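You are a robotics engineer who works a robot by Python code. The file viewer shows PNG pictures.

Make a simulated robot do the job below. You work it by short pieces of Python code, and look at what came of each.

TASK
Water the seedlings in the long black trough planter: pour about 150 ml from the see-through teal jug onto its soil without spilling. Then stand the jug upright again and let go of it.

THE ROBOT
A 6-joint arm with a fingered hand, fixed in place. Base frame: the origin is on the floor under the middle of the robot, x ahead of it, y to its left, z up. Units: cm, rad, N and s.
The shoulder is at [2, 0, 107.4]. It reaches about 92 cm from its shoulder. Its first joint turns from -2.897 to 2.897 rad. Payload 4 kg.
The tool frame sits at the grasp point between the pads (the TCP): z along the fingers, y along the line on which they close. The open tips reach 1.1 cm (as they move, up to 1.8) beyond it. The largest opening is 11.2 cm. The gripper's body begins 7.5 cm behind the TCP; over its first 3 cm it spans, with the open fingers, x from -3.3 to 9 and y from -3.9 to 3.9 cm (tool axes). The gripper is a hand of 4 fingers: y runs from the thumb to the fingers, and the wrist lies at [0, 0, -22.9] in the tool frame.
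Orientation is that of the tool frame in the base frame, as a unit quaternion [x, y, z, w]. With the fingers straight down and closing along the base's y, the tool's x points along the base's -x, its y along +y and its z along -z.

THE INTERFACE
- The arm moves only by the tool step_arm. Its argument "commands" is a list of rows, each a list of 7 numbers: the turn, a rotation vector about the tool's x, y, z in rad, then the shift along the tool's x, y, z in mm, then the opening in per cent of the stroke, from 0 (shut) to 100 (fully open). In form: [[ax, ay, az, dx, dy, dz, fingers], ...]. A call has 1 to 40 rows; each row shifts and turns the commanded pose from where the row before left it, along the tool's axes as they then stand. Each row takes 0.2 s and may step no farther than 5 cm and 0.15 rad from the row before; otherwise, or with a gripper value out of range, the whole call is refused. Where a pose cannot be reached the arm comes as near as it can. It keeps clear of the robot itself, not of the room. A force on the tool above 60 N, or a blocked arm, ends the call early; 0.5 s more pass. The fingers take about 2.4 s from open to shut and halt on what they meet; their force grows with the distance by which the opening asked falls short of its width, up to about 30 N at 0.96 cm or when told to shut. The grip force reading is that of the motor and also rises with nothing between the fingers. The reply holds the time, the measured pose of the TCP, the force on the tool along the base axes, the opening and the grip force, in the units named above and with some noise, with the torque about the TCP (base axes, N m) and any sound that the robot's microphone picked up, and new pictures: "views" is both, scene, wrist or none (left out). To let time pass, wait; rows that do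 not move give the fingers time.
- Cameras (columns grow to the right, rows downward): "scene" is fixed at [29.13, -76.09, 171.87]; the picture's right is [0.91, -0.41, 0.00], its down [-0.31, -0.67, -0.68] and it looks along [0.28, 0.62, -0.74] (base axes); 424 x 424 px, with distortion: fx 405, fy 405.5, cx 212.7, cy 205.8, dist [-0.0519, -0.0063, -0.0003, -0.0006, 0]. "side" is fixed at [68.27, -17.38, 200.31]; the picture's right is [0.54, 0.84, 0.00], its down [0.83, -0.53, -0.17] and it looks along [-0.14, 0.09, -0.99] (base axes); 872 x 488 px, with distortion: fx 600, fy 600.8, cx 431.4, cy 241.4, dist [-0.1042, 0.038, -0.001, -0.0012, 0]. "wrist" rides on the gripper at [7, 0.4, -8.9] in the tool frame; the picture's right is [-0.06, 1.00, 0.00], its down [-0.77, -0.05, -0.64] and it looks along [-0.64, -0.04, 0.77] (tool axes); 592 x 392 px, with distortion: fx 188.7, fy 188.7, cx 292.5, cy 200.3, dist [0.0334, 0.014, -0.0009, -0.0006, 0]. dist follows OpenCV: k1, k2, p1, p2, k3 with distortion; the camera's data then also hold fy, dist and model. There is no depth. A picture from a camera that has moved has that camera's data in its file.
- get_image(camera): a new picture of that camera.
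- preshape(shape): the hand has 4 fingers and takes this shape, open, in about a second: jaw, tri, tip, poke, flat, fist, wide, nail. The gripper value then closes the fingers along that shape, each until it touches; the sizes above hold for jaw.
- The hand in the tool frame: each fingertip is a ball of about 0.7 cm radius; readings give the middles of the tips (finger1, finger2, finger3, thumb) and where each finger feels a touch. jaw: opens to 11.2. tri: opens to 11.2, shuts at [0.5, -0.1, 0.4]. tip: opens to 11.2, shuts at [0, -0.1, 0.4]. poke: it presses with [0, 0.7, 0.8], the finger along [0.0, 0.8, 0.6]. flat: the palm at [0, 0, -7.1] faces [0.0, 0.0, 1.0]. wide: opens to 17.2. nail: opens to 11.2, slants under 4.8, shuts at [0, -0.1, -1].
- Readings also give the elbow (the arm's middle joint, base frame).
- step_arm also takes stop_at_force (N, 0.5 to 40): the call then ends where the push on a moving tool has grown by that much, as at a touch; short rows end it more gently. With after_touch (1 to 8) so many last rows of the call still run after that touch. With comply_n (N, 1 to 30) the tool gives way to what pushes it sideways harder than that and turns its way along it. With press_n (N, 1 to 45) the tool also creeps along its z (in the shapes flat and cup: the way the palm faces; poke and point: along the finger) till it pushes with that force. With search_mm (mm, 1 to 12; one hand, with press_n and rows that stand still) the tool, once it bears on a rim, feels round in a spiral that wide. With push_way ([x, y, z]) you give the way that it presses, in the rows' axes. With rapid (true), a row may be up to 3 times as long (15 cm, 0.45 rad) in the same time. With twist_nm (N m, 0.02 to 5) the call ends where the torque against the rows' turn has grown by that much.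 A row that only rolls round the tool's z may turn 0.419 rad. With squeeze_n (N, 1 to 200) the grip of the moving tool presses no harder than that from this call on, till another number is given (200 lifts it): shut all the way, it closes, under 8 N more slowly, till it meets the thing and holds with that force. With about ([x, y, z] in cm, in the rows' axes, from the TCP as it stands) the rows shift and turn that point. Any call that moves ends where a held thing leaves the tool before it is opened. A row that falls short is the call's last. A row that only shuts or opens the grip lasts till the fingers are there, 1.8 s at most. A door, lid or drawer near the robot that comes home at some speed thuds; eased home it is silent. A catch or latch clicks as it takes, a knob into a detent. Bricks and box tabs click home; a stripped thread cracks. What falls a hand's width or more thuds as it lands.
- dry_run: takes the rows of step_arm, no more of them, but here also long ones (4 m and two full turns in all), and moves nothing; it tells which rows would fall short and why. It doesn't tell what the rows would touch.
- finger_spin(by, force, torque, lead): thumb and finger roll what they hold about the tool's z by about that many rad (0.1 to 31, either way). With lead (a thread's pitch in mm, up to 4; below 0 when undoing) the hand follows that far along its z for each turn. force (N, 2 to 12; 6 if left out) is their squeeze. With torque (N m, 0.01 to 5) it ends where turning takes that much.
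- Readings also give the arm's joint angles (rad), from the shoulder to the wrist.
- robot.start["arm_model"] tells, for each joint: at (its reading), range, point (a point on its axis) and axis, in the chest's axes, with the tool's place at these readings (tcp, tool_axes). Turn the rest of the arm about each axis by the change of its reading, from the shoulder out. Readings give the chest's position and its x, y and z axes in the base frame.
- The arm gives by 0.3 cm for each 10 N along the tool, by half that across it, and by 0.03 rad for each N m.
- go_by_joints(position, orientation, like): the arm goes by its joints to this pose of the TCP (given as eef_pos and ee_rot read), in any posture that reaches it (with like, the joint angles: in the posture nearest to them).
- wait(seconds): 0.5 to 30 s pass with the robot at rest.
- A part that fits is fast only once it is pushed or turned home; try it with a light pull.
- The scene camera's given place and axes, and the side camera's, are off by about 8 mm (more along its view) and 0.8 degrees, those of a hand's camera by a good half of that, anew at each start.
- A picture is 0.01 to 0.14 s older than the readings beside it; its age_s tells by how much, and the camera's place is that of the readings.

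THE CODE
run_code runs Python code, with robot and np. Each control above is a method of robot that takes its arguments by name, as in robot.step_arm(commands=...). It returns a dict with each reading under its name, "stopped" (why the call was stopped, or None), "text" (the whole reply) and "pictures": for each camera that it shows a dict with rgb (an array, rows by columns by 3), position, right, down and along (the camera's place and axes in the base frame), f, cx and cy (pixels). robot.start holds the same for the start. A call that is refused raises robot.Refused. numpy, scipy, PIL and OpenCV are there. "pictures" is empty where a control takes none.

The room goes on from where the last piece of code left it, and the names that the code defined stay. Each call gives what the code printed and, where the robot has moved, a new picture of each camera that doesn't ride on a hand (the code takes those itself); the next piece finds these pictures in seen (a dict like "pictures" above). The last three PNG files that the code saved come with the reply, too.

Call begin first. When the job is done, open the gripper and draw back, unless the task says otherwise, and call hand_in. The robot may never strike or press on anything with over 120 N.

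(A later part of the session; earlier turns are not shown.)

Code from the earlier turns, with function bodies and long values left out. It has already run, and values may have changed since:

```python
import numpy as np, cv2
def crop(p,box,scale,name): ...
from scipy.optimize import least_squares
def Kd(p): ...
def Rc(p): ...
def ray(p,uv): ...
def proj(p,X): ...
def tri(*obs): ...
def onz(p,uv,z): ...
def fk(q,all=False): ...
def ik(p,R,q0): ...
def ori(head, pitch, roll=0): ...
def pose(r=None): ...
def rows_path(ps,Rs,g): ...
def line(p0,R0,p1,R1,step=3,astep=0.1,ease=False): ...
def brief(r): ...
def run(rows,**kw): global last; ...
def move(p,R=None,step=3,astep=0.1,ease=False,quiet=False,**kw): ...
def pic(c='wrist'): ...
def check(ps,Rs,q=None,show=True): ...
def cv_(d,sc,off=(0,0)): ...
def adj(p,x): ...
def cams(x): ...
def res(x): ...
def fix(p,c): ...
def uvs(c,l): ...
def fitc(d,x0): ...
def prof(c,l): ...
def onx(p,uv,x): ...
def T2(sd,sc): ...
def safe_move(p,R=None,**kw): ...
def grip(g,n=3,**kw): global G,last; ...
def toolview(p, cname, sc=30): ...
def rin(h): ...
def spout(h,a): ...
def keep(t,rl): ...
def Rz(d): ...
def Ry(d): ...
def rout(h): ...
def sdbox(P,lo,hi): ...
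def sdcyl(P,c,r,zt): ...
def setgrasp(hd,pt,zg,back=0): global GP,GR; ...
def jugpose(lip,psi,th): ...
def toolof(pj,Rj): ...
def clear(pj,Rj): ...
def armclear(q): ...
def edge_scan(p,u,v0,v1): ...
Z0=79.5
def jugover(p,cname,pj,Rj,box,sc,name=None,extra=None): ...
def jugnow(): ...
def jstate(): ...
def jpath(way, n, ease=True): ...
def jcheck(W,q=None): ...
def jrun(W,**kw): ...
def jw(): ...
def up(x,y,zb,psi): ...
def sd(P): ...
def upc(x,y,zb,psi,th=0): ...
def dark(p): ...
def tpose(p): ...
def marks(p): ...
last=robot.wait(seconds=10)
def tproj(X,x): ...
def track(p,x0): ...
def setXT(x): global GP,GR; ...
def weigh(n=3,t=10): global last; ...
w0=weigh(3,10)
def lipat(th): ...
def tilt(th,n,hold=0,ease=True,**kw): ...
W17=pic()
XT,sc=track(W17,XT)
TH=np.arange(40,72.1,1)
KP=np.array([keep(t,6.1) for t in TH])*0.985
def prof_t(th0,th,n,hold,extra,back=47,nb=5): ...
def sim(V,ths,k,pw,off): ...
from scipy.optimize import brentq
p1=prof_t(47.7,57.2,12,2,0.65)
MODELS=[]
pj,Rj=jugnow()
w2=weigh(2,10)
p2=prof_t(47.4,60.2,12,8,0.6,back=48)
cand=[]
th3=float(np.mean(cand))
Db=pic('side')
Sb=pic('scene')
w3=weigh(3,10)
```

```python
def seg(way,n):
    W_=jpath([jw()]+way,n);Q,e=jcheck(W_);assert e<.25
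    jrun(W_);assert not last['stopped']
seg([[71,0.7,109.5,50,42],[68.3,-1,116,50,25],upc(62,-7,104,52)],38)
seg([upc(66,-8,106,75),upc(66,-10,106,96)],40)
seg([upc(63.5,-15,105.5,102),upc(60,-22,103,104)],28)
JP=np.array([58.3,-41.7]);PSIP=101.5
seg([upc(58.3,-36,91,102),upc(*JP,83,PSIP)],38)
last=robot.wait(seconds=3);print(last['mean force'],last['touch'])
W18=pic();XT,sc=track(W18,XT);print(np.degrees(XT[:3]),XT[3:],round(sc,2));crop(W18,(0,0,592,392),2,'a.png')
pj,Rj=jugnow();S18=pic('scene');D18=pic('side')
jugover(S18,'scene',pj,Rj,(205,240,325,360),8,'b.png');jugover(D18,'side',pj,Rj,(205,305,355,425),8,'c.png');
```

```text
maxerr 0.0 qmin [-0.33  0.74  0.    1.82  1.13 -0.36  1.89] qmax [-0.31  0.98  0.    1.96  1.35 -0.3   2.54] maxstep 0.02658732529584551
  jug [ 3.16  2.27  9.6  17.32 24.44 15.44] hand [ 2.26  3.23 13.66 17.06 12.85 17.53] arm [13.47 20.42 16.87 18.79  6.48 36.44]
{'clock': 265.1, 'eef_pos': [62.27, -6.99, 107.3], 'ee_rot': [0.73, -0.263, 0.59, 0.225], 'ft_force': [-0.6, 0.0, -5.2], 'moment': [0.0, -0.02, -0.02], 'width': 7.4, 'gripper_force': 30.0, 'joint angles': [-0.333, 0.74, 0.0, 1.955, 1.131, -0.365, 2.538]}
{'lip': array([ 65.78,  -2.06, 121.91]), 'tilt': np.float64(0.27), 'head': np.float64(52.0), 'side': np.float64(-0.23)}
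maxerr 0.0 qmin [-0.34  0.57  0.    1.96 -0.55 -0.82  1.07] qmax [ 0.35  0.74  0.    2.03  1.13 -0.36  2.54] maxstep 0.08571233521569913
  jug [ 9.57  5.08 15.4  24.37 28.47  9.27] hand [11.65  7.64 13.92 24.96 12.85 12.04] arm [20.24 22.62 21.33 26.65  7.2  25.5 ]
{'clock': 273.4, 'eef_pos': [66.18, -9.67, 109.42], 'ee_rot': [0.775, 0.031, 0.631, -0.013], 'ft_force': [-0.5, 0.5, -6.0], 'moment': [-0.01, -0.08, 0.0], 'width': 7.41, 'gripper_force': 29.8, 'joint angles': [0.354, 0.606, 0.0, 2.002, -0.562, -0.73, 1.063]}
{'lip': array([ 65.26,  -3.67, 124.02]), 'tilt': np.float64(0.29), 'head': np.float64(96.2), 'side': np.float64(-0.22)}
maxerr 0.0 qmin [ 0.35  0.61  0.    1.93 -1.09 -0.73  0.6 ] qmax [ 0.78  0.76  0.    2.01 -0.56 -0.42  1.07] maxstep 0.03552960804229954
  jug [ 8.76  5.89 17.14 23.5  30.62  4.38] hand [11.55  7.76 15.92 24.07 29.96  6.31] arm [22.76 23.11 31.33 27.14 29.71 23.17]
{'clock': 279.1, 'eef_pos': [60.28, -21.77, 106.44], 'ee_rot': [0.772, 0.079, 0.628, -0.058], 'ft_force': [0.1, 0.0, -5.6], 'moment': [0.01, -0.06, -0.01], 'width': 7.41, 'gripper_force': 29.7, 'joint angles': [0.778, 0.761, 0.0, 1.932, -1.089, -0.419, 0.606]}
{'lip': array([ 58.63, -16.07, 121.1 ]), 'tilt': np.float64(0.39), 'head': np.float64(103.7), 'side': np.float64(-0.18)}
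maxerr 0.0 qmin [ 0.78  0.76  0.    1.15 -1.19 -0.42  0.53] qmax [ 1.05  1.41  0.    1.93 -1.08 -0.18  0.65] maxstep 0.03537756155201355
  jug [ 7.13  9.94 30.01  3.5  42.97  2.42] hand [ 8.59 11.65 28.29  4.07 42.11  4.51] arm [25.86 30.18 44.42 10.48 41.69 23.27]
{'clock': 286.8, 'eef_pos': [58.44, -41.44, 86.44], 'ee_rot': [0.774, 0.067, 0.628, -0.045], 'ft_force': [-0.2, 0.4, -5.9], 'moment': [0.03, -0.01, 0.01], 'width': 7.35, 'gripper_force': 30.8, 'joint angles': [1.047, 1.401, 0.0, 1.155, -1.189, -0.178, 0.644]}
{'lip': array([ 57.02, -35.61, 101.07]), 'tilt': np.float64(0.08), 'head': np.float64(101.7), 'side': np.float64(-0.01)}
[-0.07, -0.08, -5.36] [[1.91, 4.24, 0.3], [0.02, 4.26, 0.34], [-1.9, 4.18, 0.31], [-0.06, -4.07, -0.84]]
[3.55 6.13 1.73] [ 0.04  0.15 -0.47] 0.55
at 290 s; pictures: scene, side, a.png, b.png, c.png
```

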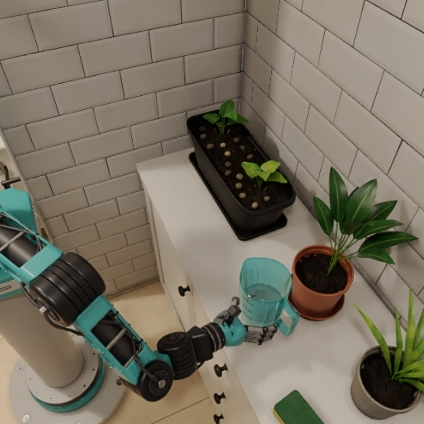

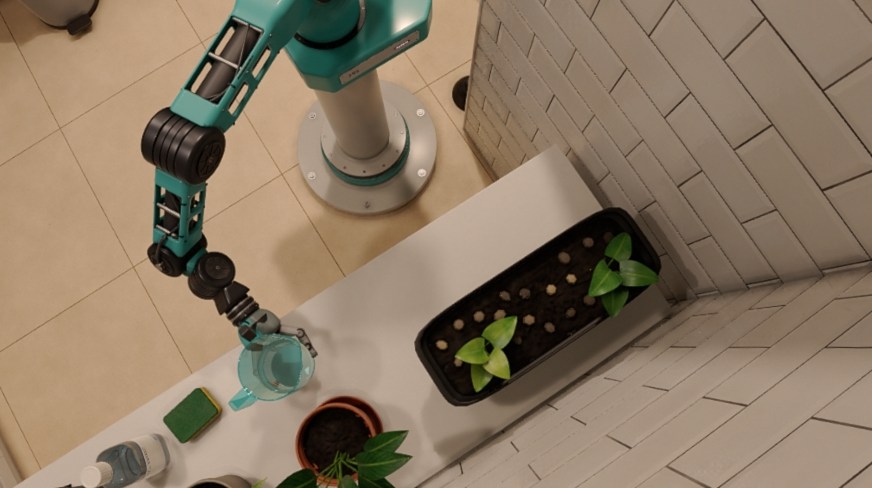

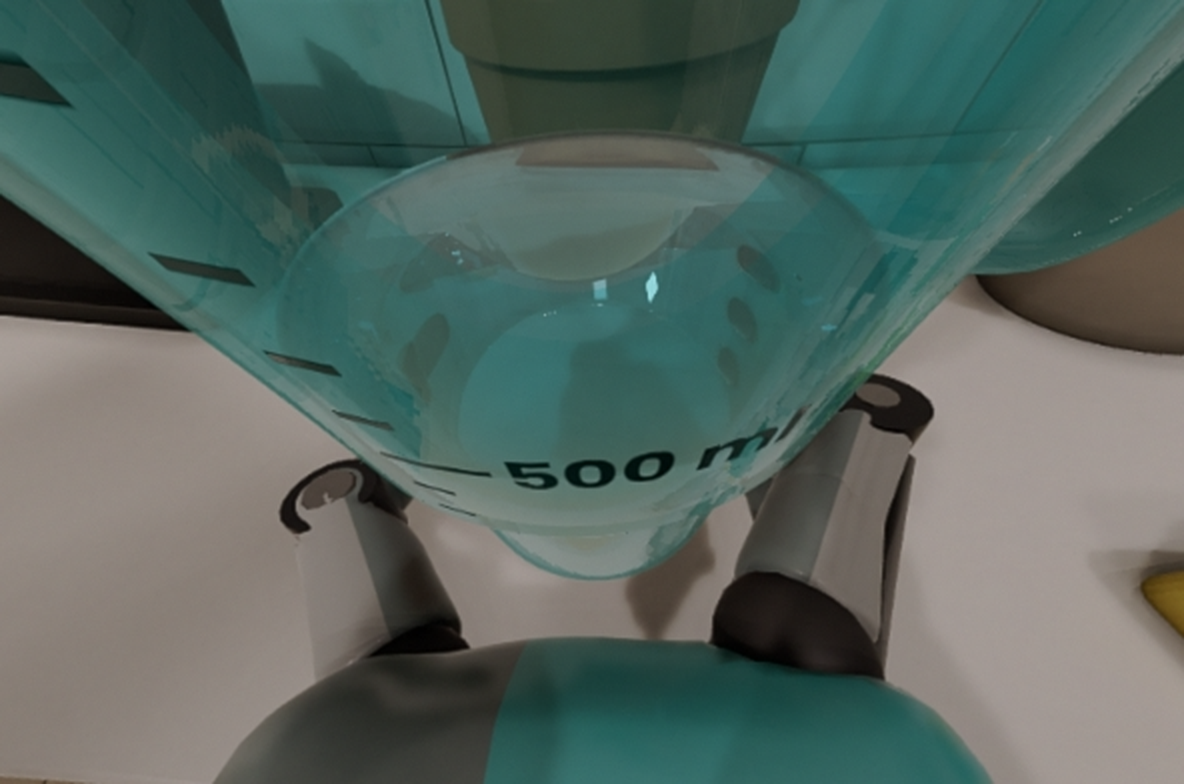

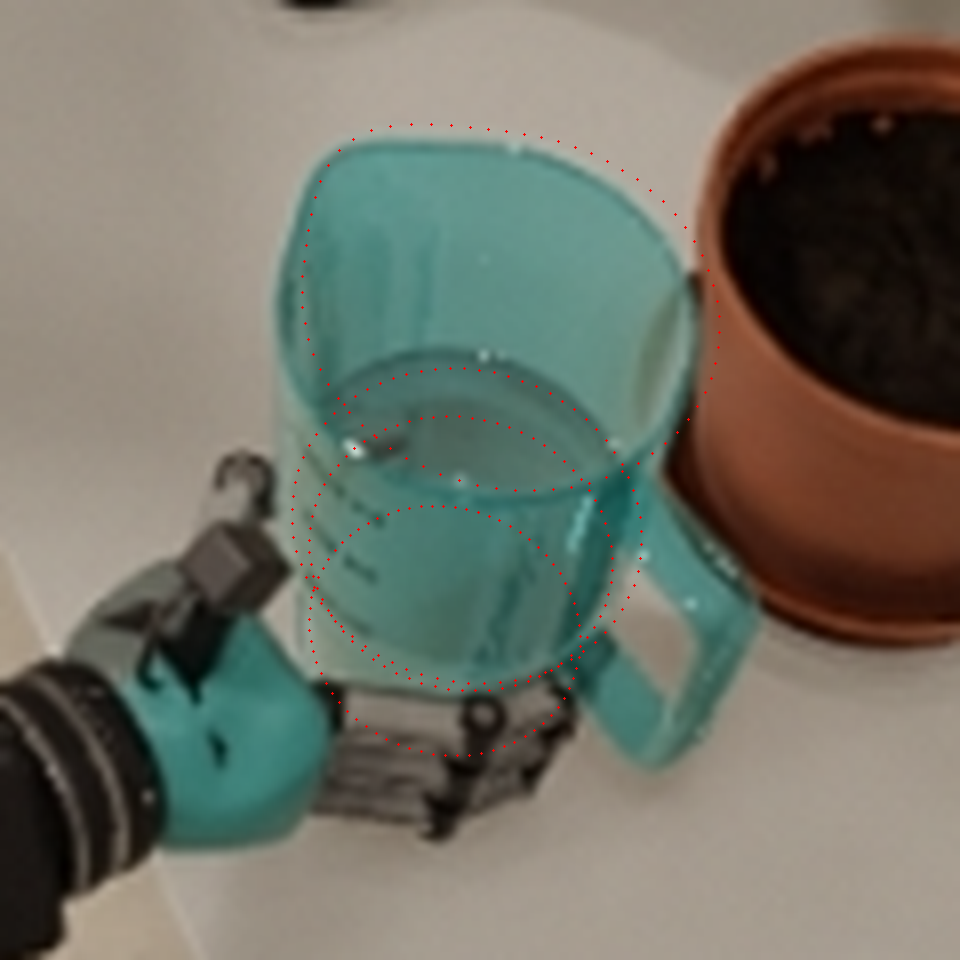

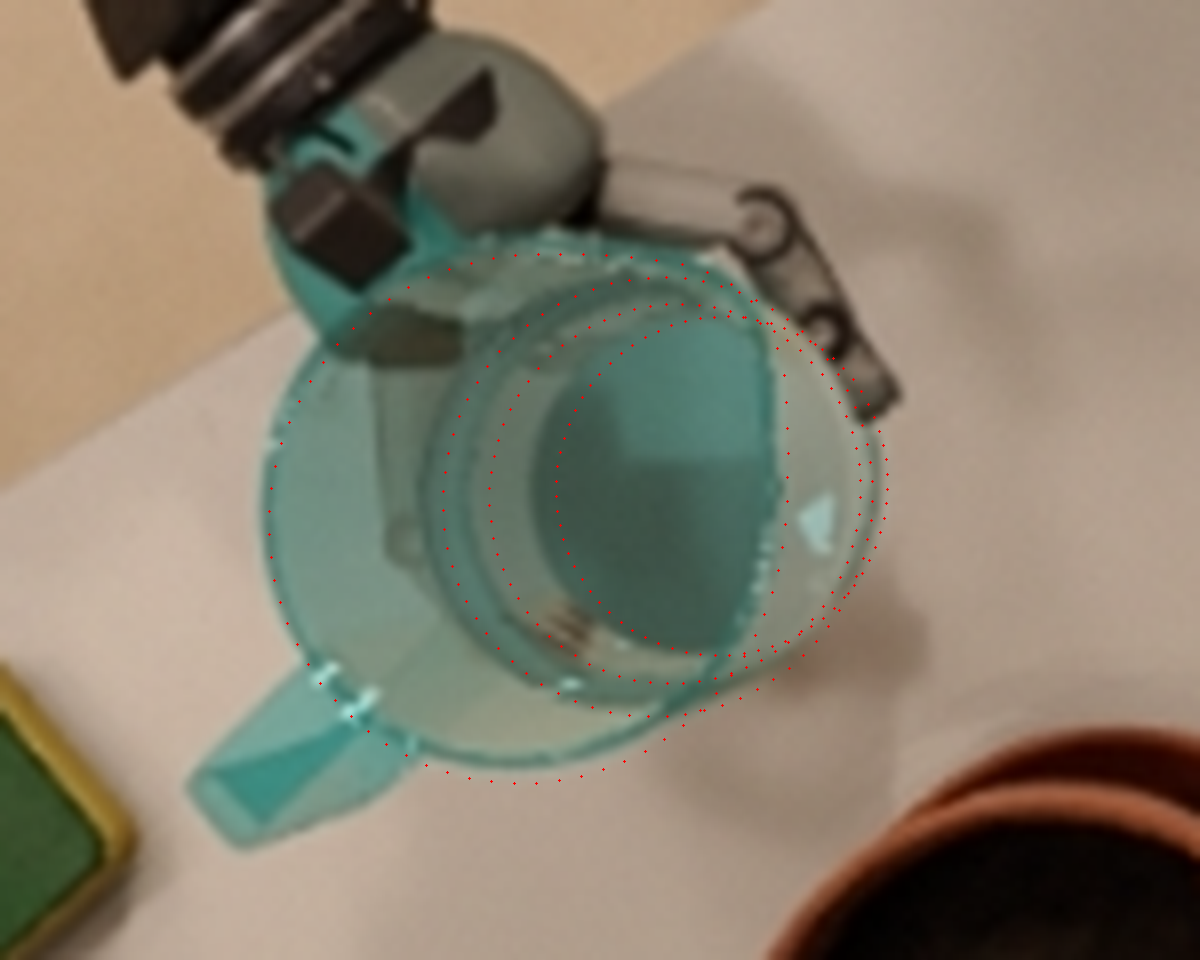

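```python
setXT(np.r_[np.radians([2,4.0,0.8]),0,.22,-.45])
seg([upc(*JP,80.6,PSIP)],12)
p,R=pose()
safe_move(p-[0,0,1.6],R,step=0.1,stop_at_force=3)
last=robot.wait(seconds=2);print(last['text'])
```

```text
maxerr 0.0 qmin [ 1.04  1.39  0.    1.13 -1.17 -0.19  0.64] qmax [ 1.05  1.44  0.    1.17 -1.16 -0.16  0.64] maxstep 0.007427312666057118
  jug [17.37 24.54 47.25  1.1  62.51  2.75] hand [15.98 23.9  46.4   1.66 61.74  6.82] arm [31.22 39.91 59.07  8.97 54.56 23.9 ]
{'clock': 292.4, 'eef_pos': [58.74, -41.38, 83.89], 'ee_rot': [0.783, 0.065, 0.618, -0.035], 'ft_force': [0.6, 1.1, -5.8], 'moment': [0.04, -0.05, 0.0], 'width': 7.35, 'gripper_force': 30.0, 'joint angles': [1.035, 1.44, 0.0, 1.131, -1.15, -0.192, 0.634]}
{'lip': array([ 57.2 , -35.46,  98.55]), 'tilt': np.float64(0.35), 'head': np.float64(101.5), 'side': np.float64(0.3)}
STOPPED clock: 295.2
eef_pos: [58.66, -41.46, 83.15]
ee_rot: [0.783, 0.064, 0.618, -0.035]
ft_force: [-0.1, -0.3, -4.0]
moment: [0.08, -0.05, -0.01]
width: 7.35
gripper_force: 30.0
shape: jaw
fingertips: [[1.92, 4.66, 0.36], [-0.02, 4.48, 0.48], [-1.88, 4.52, 0.28], [-0.06, -4.22, 0.29]]
touch: [[1.86, 4.17, 0.27], [-0.01, 4.2, 0.36], [-1.92, 4.13, 0.32], [0.0, -4.05, -0.83]]
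joint angles: [1.035, 1.463, 0.0, 1.11, -1.152, -0.192, 0.634]
elbow: [21.76, -33.72, 107.97]
joints allow a turn about the tool's z of: [2.269, -3.491]
chest position: [0.11, 0.0, 107.44]
chest axes: [[1.0, 0.0, -0.0001], [0.0, 1.0, 0.0], [0.0001, 0.0, 1.0]]
stopped in row 12: the force on the tool changed by as much as was asked; the commanded pose now lies on the row's line, as far along as the tool got
{'clock': 295.2, 'stopped': "stopped in row 12: the force on the tool changed by as much as was asked; the commanded pose now lies on the row's line, as far along as the tool got", 'eef_pos': [58.66, -41.46, 83.15], 'ee_rot': [0.783, 0.064, 0.618, -0.035], 'ft_force': [-0.1, -0.3, -4.0], 'moment': [0.08, -0.05, -0.01], 'width': 7.35, 'gripper_force': 30.0, 'joint angles': [1.035, 1.463, 0.0, 1.11, -1.152, -0.192, 0.634]}
  err [-0.08 -0.08  0.86] [ 0.07  0.   -0.09]
clock: 297.2
eef_pos: [58.67, -41.47, 83.15]
ee_rot: [0.783, 0.064, 0.618, -0.035]
ft_force: [0.4, -0.8, -4.6]
mean force: [-0.17, 0.34, -4.05]
moment: [0.02, -0.04, 0.01]
width: 7.35
gripper_force: 30.4
shape: jaw
fingertips: [[1.92, 4.66, 0.36], [-0.02, 4.48, 0.48], [-1.88, 4.52, 0.28], [-0.06, -4.22, 0.29]]
touch: [[1.89, 4.05, 0.28], [0.01, 4.21, 0.31], [-1.88, 4.2, 0.24], [-0.02, -4.02, -0.83]]
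joint angles: [1.035, 1.463, 0.0, 1.11, -1.152, -0.192, 0.632]
elbow: [21.76, -33.72, 107.97]
chest position: [0.11, 0.0, 107.44]
chest axes: [[1.0, 0.0, -0.0001], [0.0, 1.0, 0.0], [0.0001, 0.0, 1.0]]
at 297 s; pictures: scene, side
```

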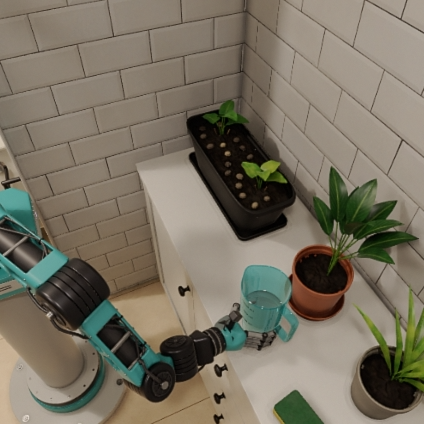

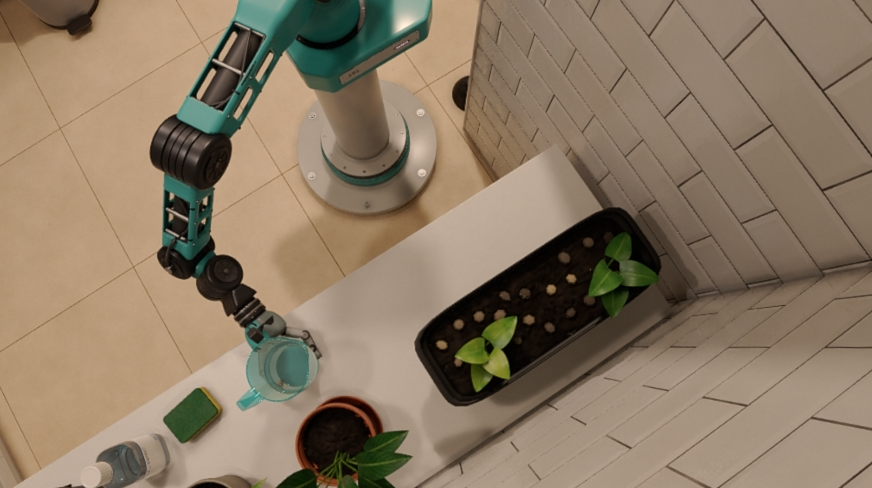

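```python
for i in range(8):
    R=pose()[1];d=R.T@np.array([0,0,-0.6])
    last=robot.step_arm(commands=[[0,0,0,*map(float,d),0]]);last=robot.wait(seconds=1);print(last['eef_pos'],last['mean force'],last['moment'])
    if last['mean force'][2]>-0.8:break
assert last['mean force'][2]>-0.8
last=robot.step_arm(commands=[[0,0,0,0,0,0,g] for g in(60,64,68,72,76,80,85,90,95,100,100,100)]);G=100;print(last['text'])
W19=pic();jugover(W19,'wrist',np.r_[JP,Z0],Rz(PSIP),(0,0,592,392),2,'a.png');
```

```text
[58.67, -41.48, 83.13] [-0.32, -0.38, -2.28] [0.07, -0.04, 0.02]
[58.67, -41.48, 83.13] [-0.09, -0.46, -1.67] [0.08, -0.02, -0.02]
[58.6, -41.48, 82.97] [-0.08, -1.07, 1.86] [0.21, -0.01, 0.0]
clock: 306.7
eef_pos: [58.59, -41.46, 83.01]
ee_rot: [0.783, 0.062, 0.618, -0.039]
ft_force: [-0.3, -0.2, -0.1]
mean force: [-0.1, 0.04, -0.84]
moment: [0.01, -0.02, 0.0]
width: 11.08
gripper_force: 0.1
shape: jaw
fingertips: [[1.96, 6.26, 0.33], [0.0, 6.24, 0.47], [-1.83, 6.29, 0.4], [0.02, -6.48, 0.32]]
joint angles: [1.037, 1.466, 0.0, 1.105, -1.154, -0.19, 0.642]
elbow: [22.09, -33.8, 107.58]
joints allow a turn about the tool's z of: [2.269, -3.491]
chest position: [0.1, 0.0, 107.44]
chest axes: [[1.0, 0.0, 0.0], [0.0, 1.0, 0.0], [0.0, 0.0, 1.0]]
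at 307 s; pictures: scene, side, a.png
```

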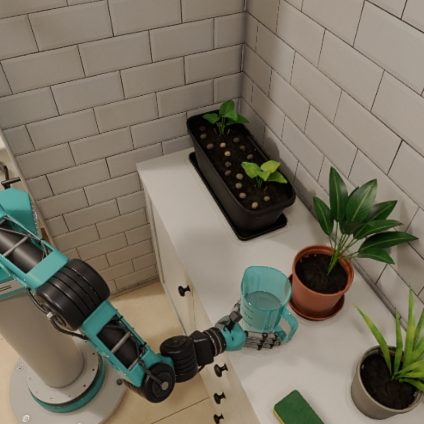

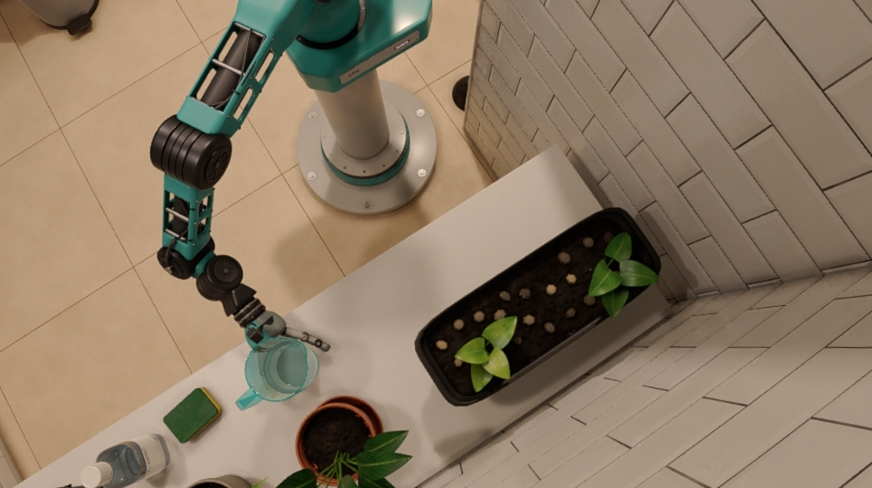

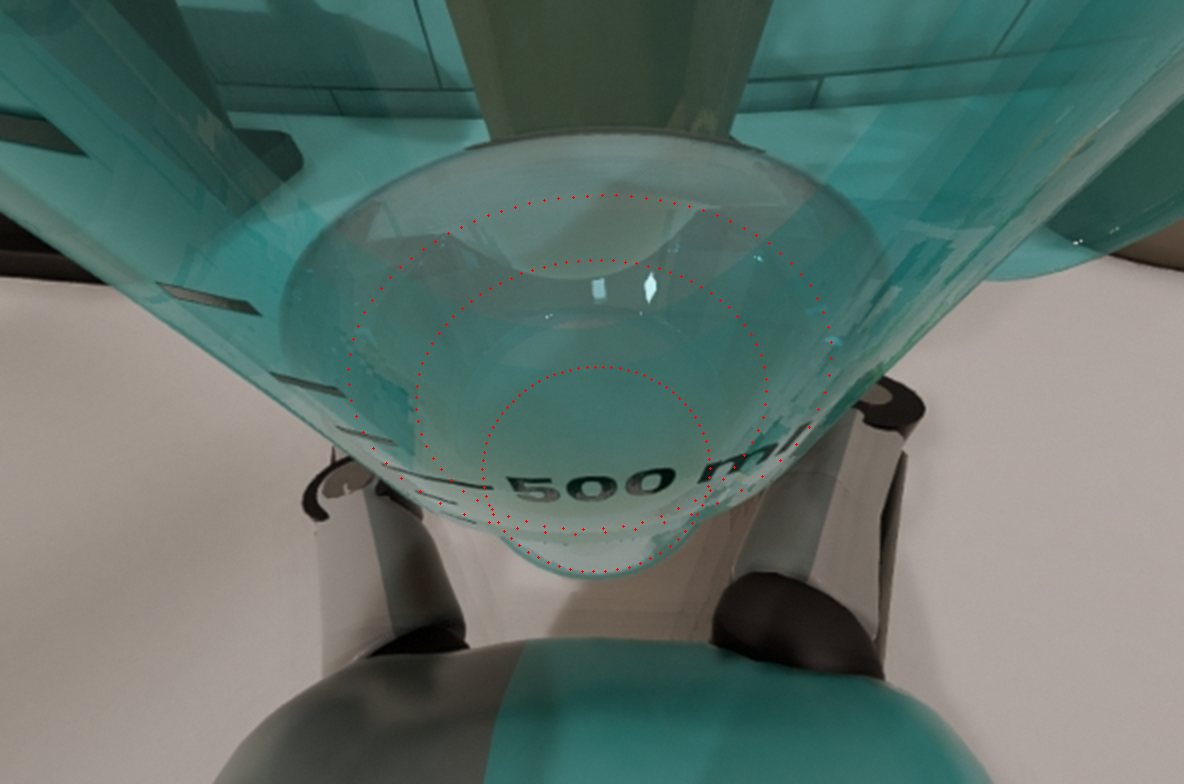

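```python
p,R=pose();b=R[:,2].copy();b[2]=0;b/=np.linalg.norm(b)
safe_move(p-5*b+[0,0,.2],R,step=0.5,stop_at_force=3);assert not last['stopped']
safe_move(p-12*b+[0,0,1.8],ori(9,8),step=1,astep=0.03,stop_at_force=4)
last=robot.wait(seconds=3)
W20=pic();crop(W20,(180,0,420,200),5,'a.png')
safe_move([43,-42,98],ori(0,14),step=2,astep=0.05)
safe_move([42,-30,112],ori(-10,25),step=2,astep=0.05)
W21=pic();crop(W21,(0,0,592,392),2,'b.png')
crop(pic('side'),(180,130,700,450),3,'c.png')
```

```text
{'clock': 309.3, 'eef_pos': [53.62, -42.03, 83.09], 'ee_rot': [0.784, 0.063, 0.617, -0.036], 'ft_force': [-0.4, -0.1, 0.6], 'moment': [-0.01, 0.02, -0.01], 'width': 11.08, 'gripper_force': 0.1, 'joint angles': [1.126, 1.429, 0.0, 1.248, -1.216, -0.157, 0.508]}
  err [-0.02  0.14 -0.12] [-0.35  0.13 -0.13]
{'clock': 312.6, 'eef_pos': [46.74, -43.18, 84.72], 'ee_rot': [0.752, 0.063, 0.654, -0.052], 'ft_force': [0.1, 0.0, -0.5], 'moment': [0.02, 0.02, 0.03], 'width': 11.08, 'gripper_force': 0.1, 'joint angles': [1.272, 1.445, 0.0, 1.309, -1.389, -0.072, 0.398]}
  err [ 0.03 -0.02 -0.09] [-0.24 -0.04  0.37]
{'clock': 317.6, 'eef_pos': [42.97, -42.21, 97.97], 'ee_rot': [0.788, -0.003, 0.616, -0.001], 'ft_force': [-0.6, -0.4, 1.1], 'moment': [0.03, 0.01, 0.02], 'width': 11.08, 'gripper_force': 0.1, 'joint angles': [1.311, 0.979, 0.0, 1.854, -1.255, -0.169, 0.374]}
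  err [-0.03 -0.21 -0.03] [ 0.3  -0.03 -0.2 ]
{'clock': 320.0, 'eef_pos': [42.02, -29.84, 112.11], 'ee_rot': [0.84, -0.074, 0.536, 0.049], 'ft_force': [-0.4, 1.0, 0.5], 'moment': [-0.02, -0.03, 0.02], 'width': 11.08, 'gripper_force': 0.0, 'joint angles': [1.108, 0.295, 0.0, 2.313, -0.848, -0.257, 0.775]}
  err [0.02 0.16 0.11] [-0.19 -0.07 -0.18]
at 320 s; pictures: scene, side, a.png, b.png, c.png
```

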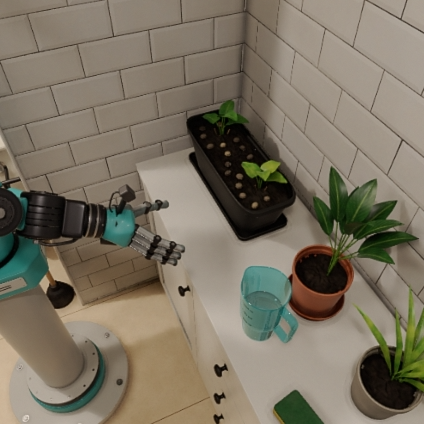

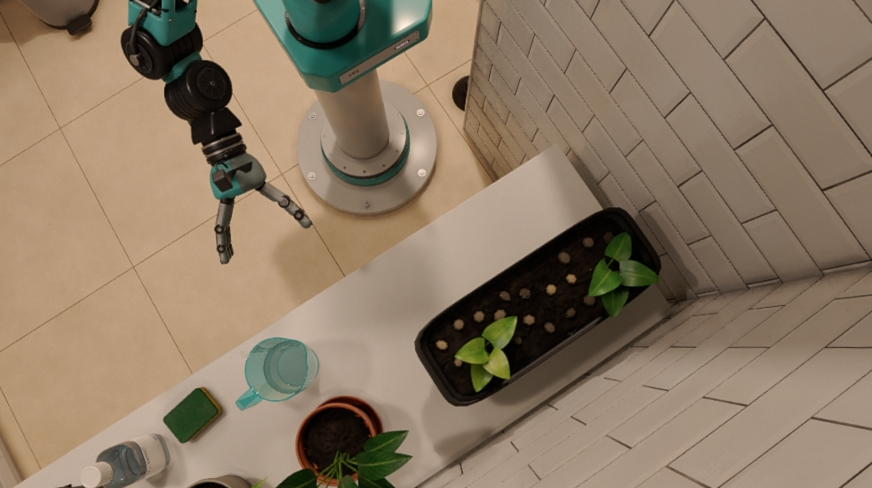

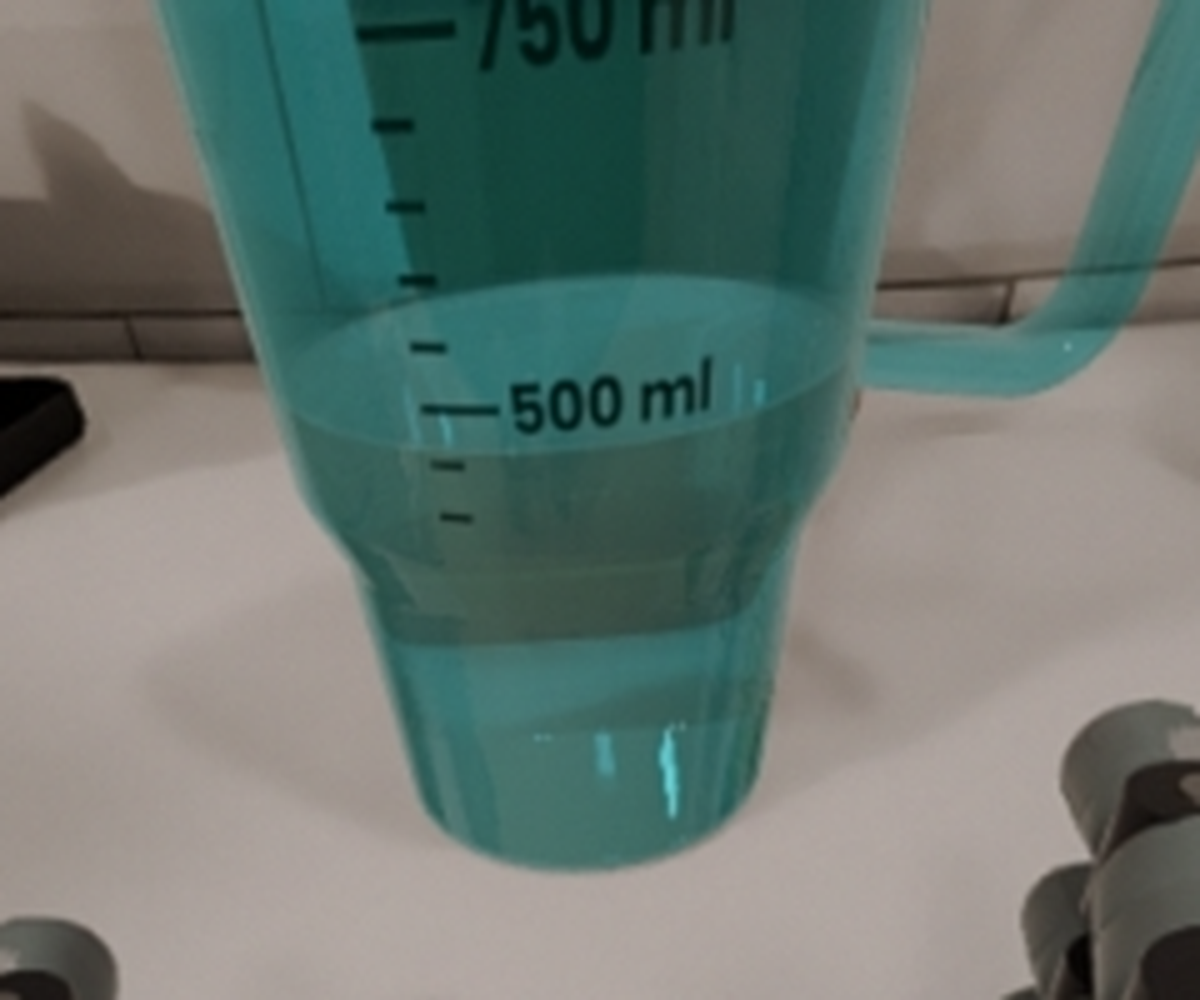

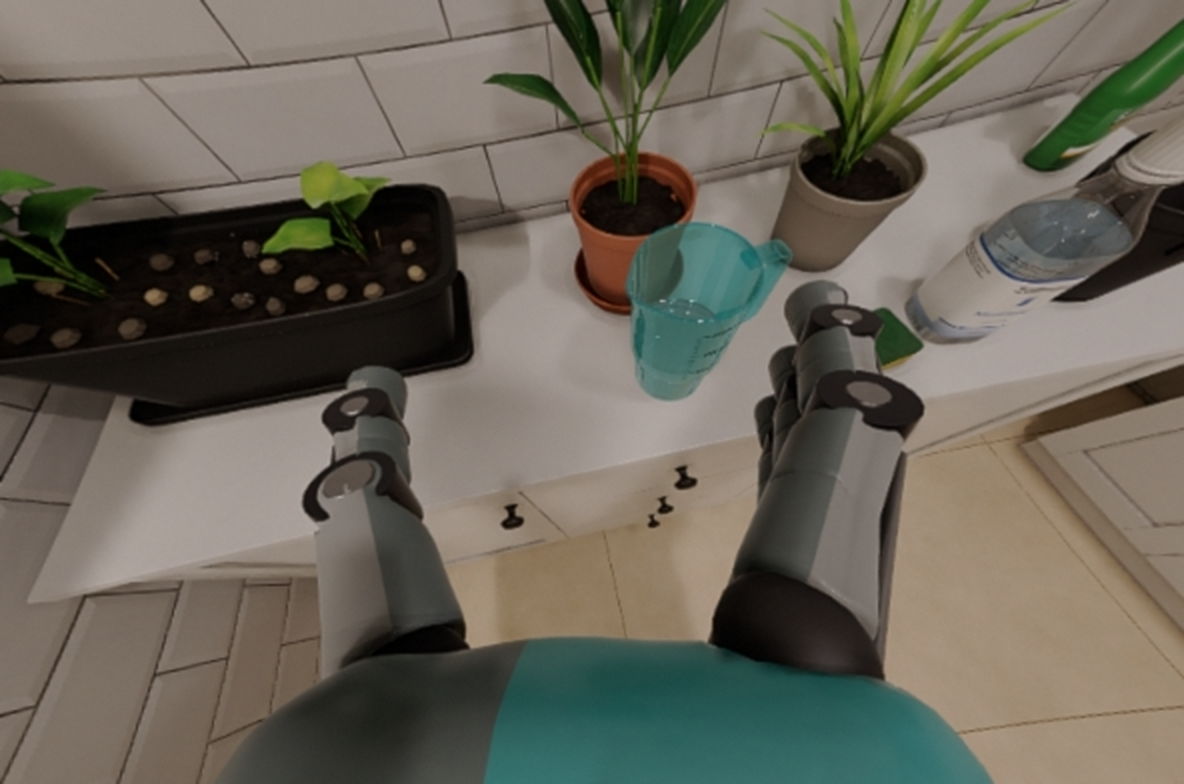

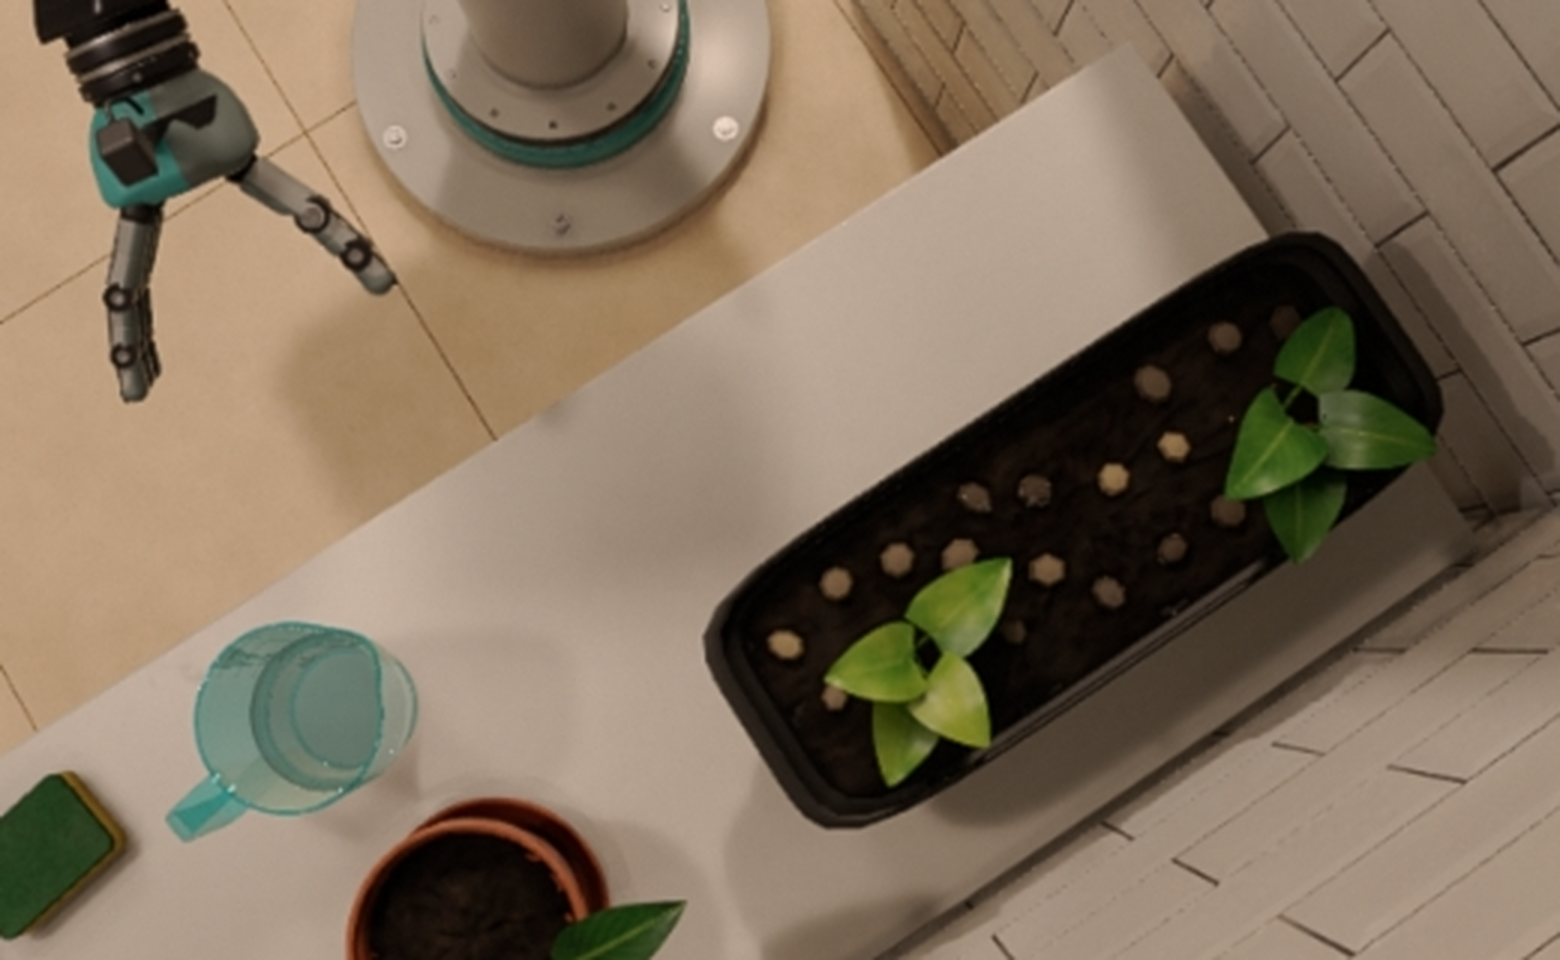

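Request:
hand_in()

```text
Handed in.
```

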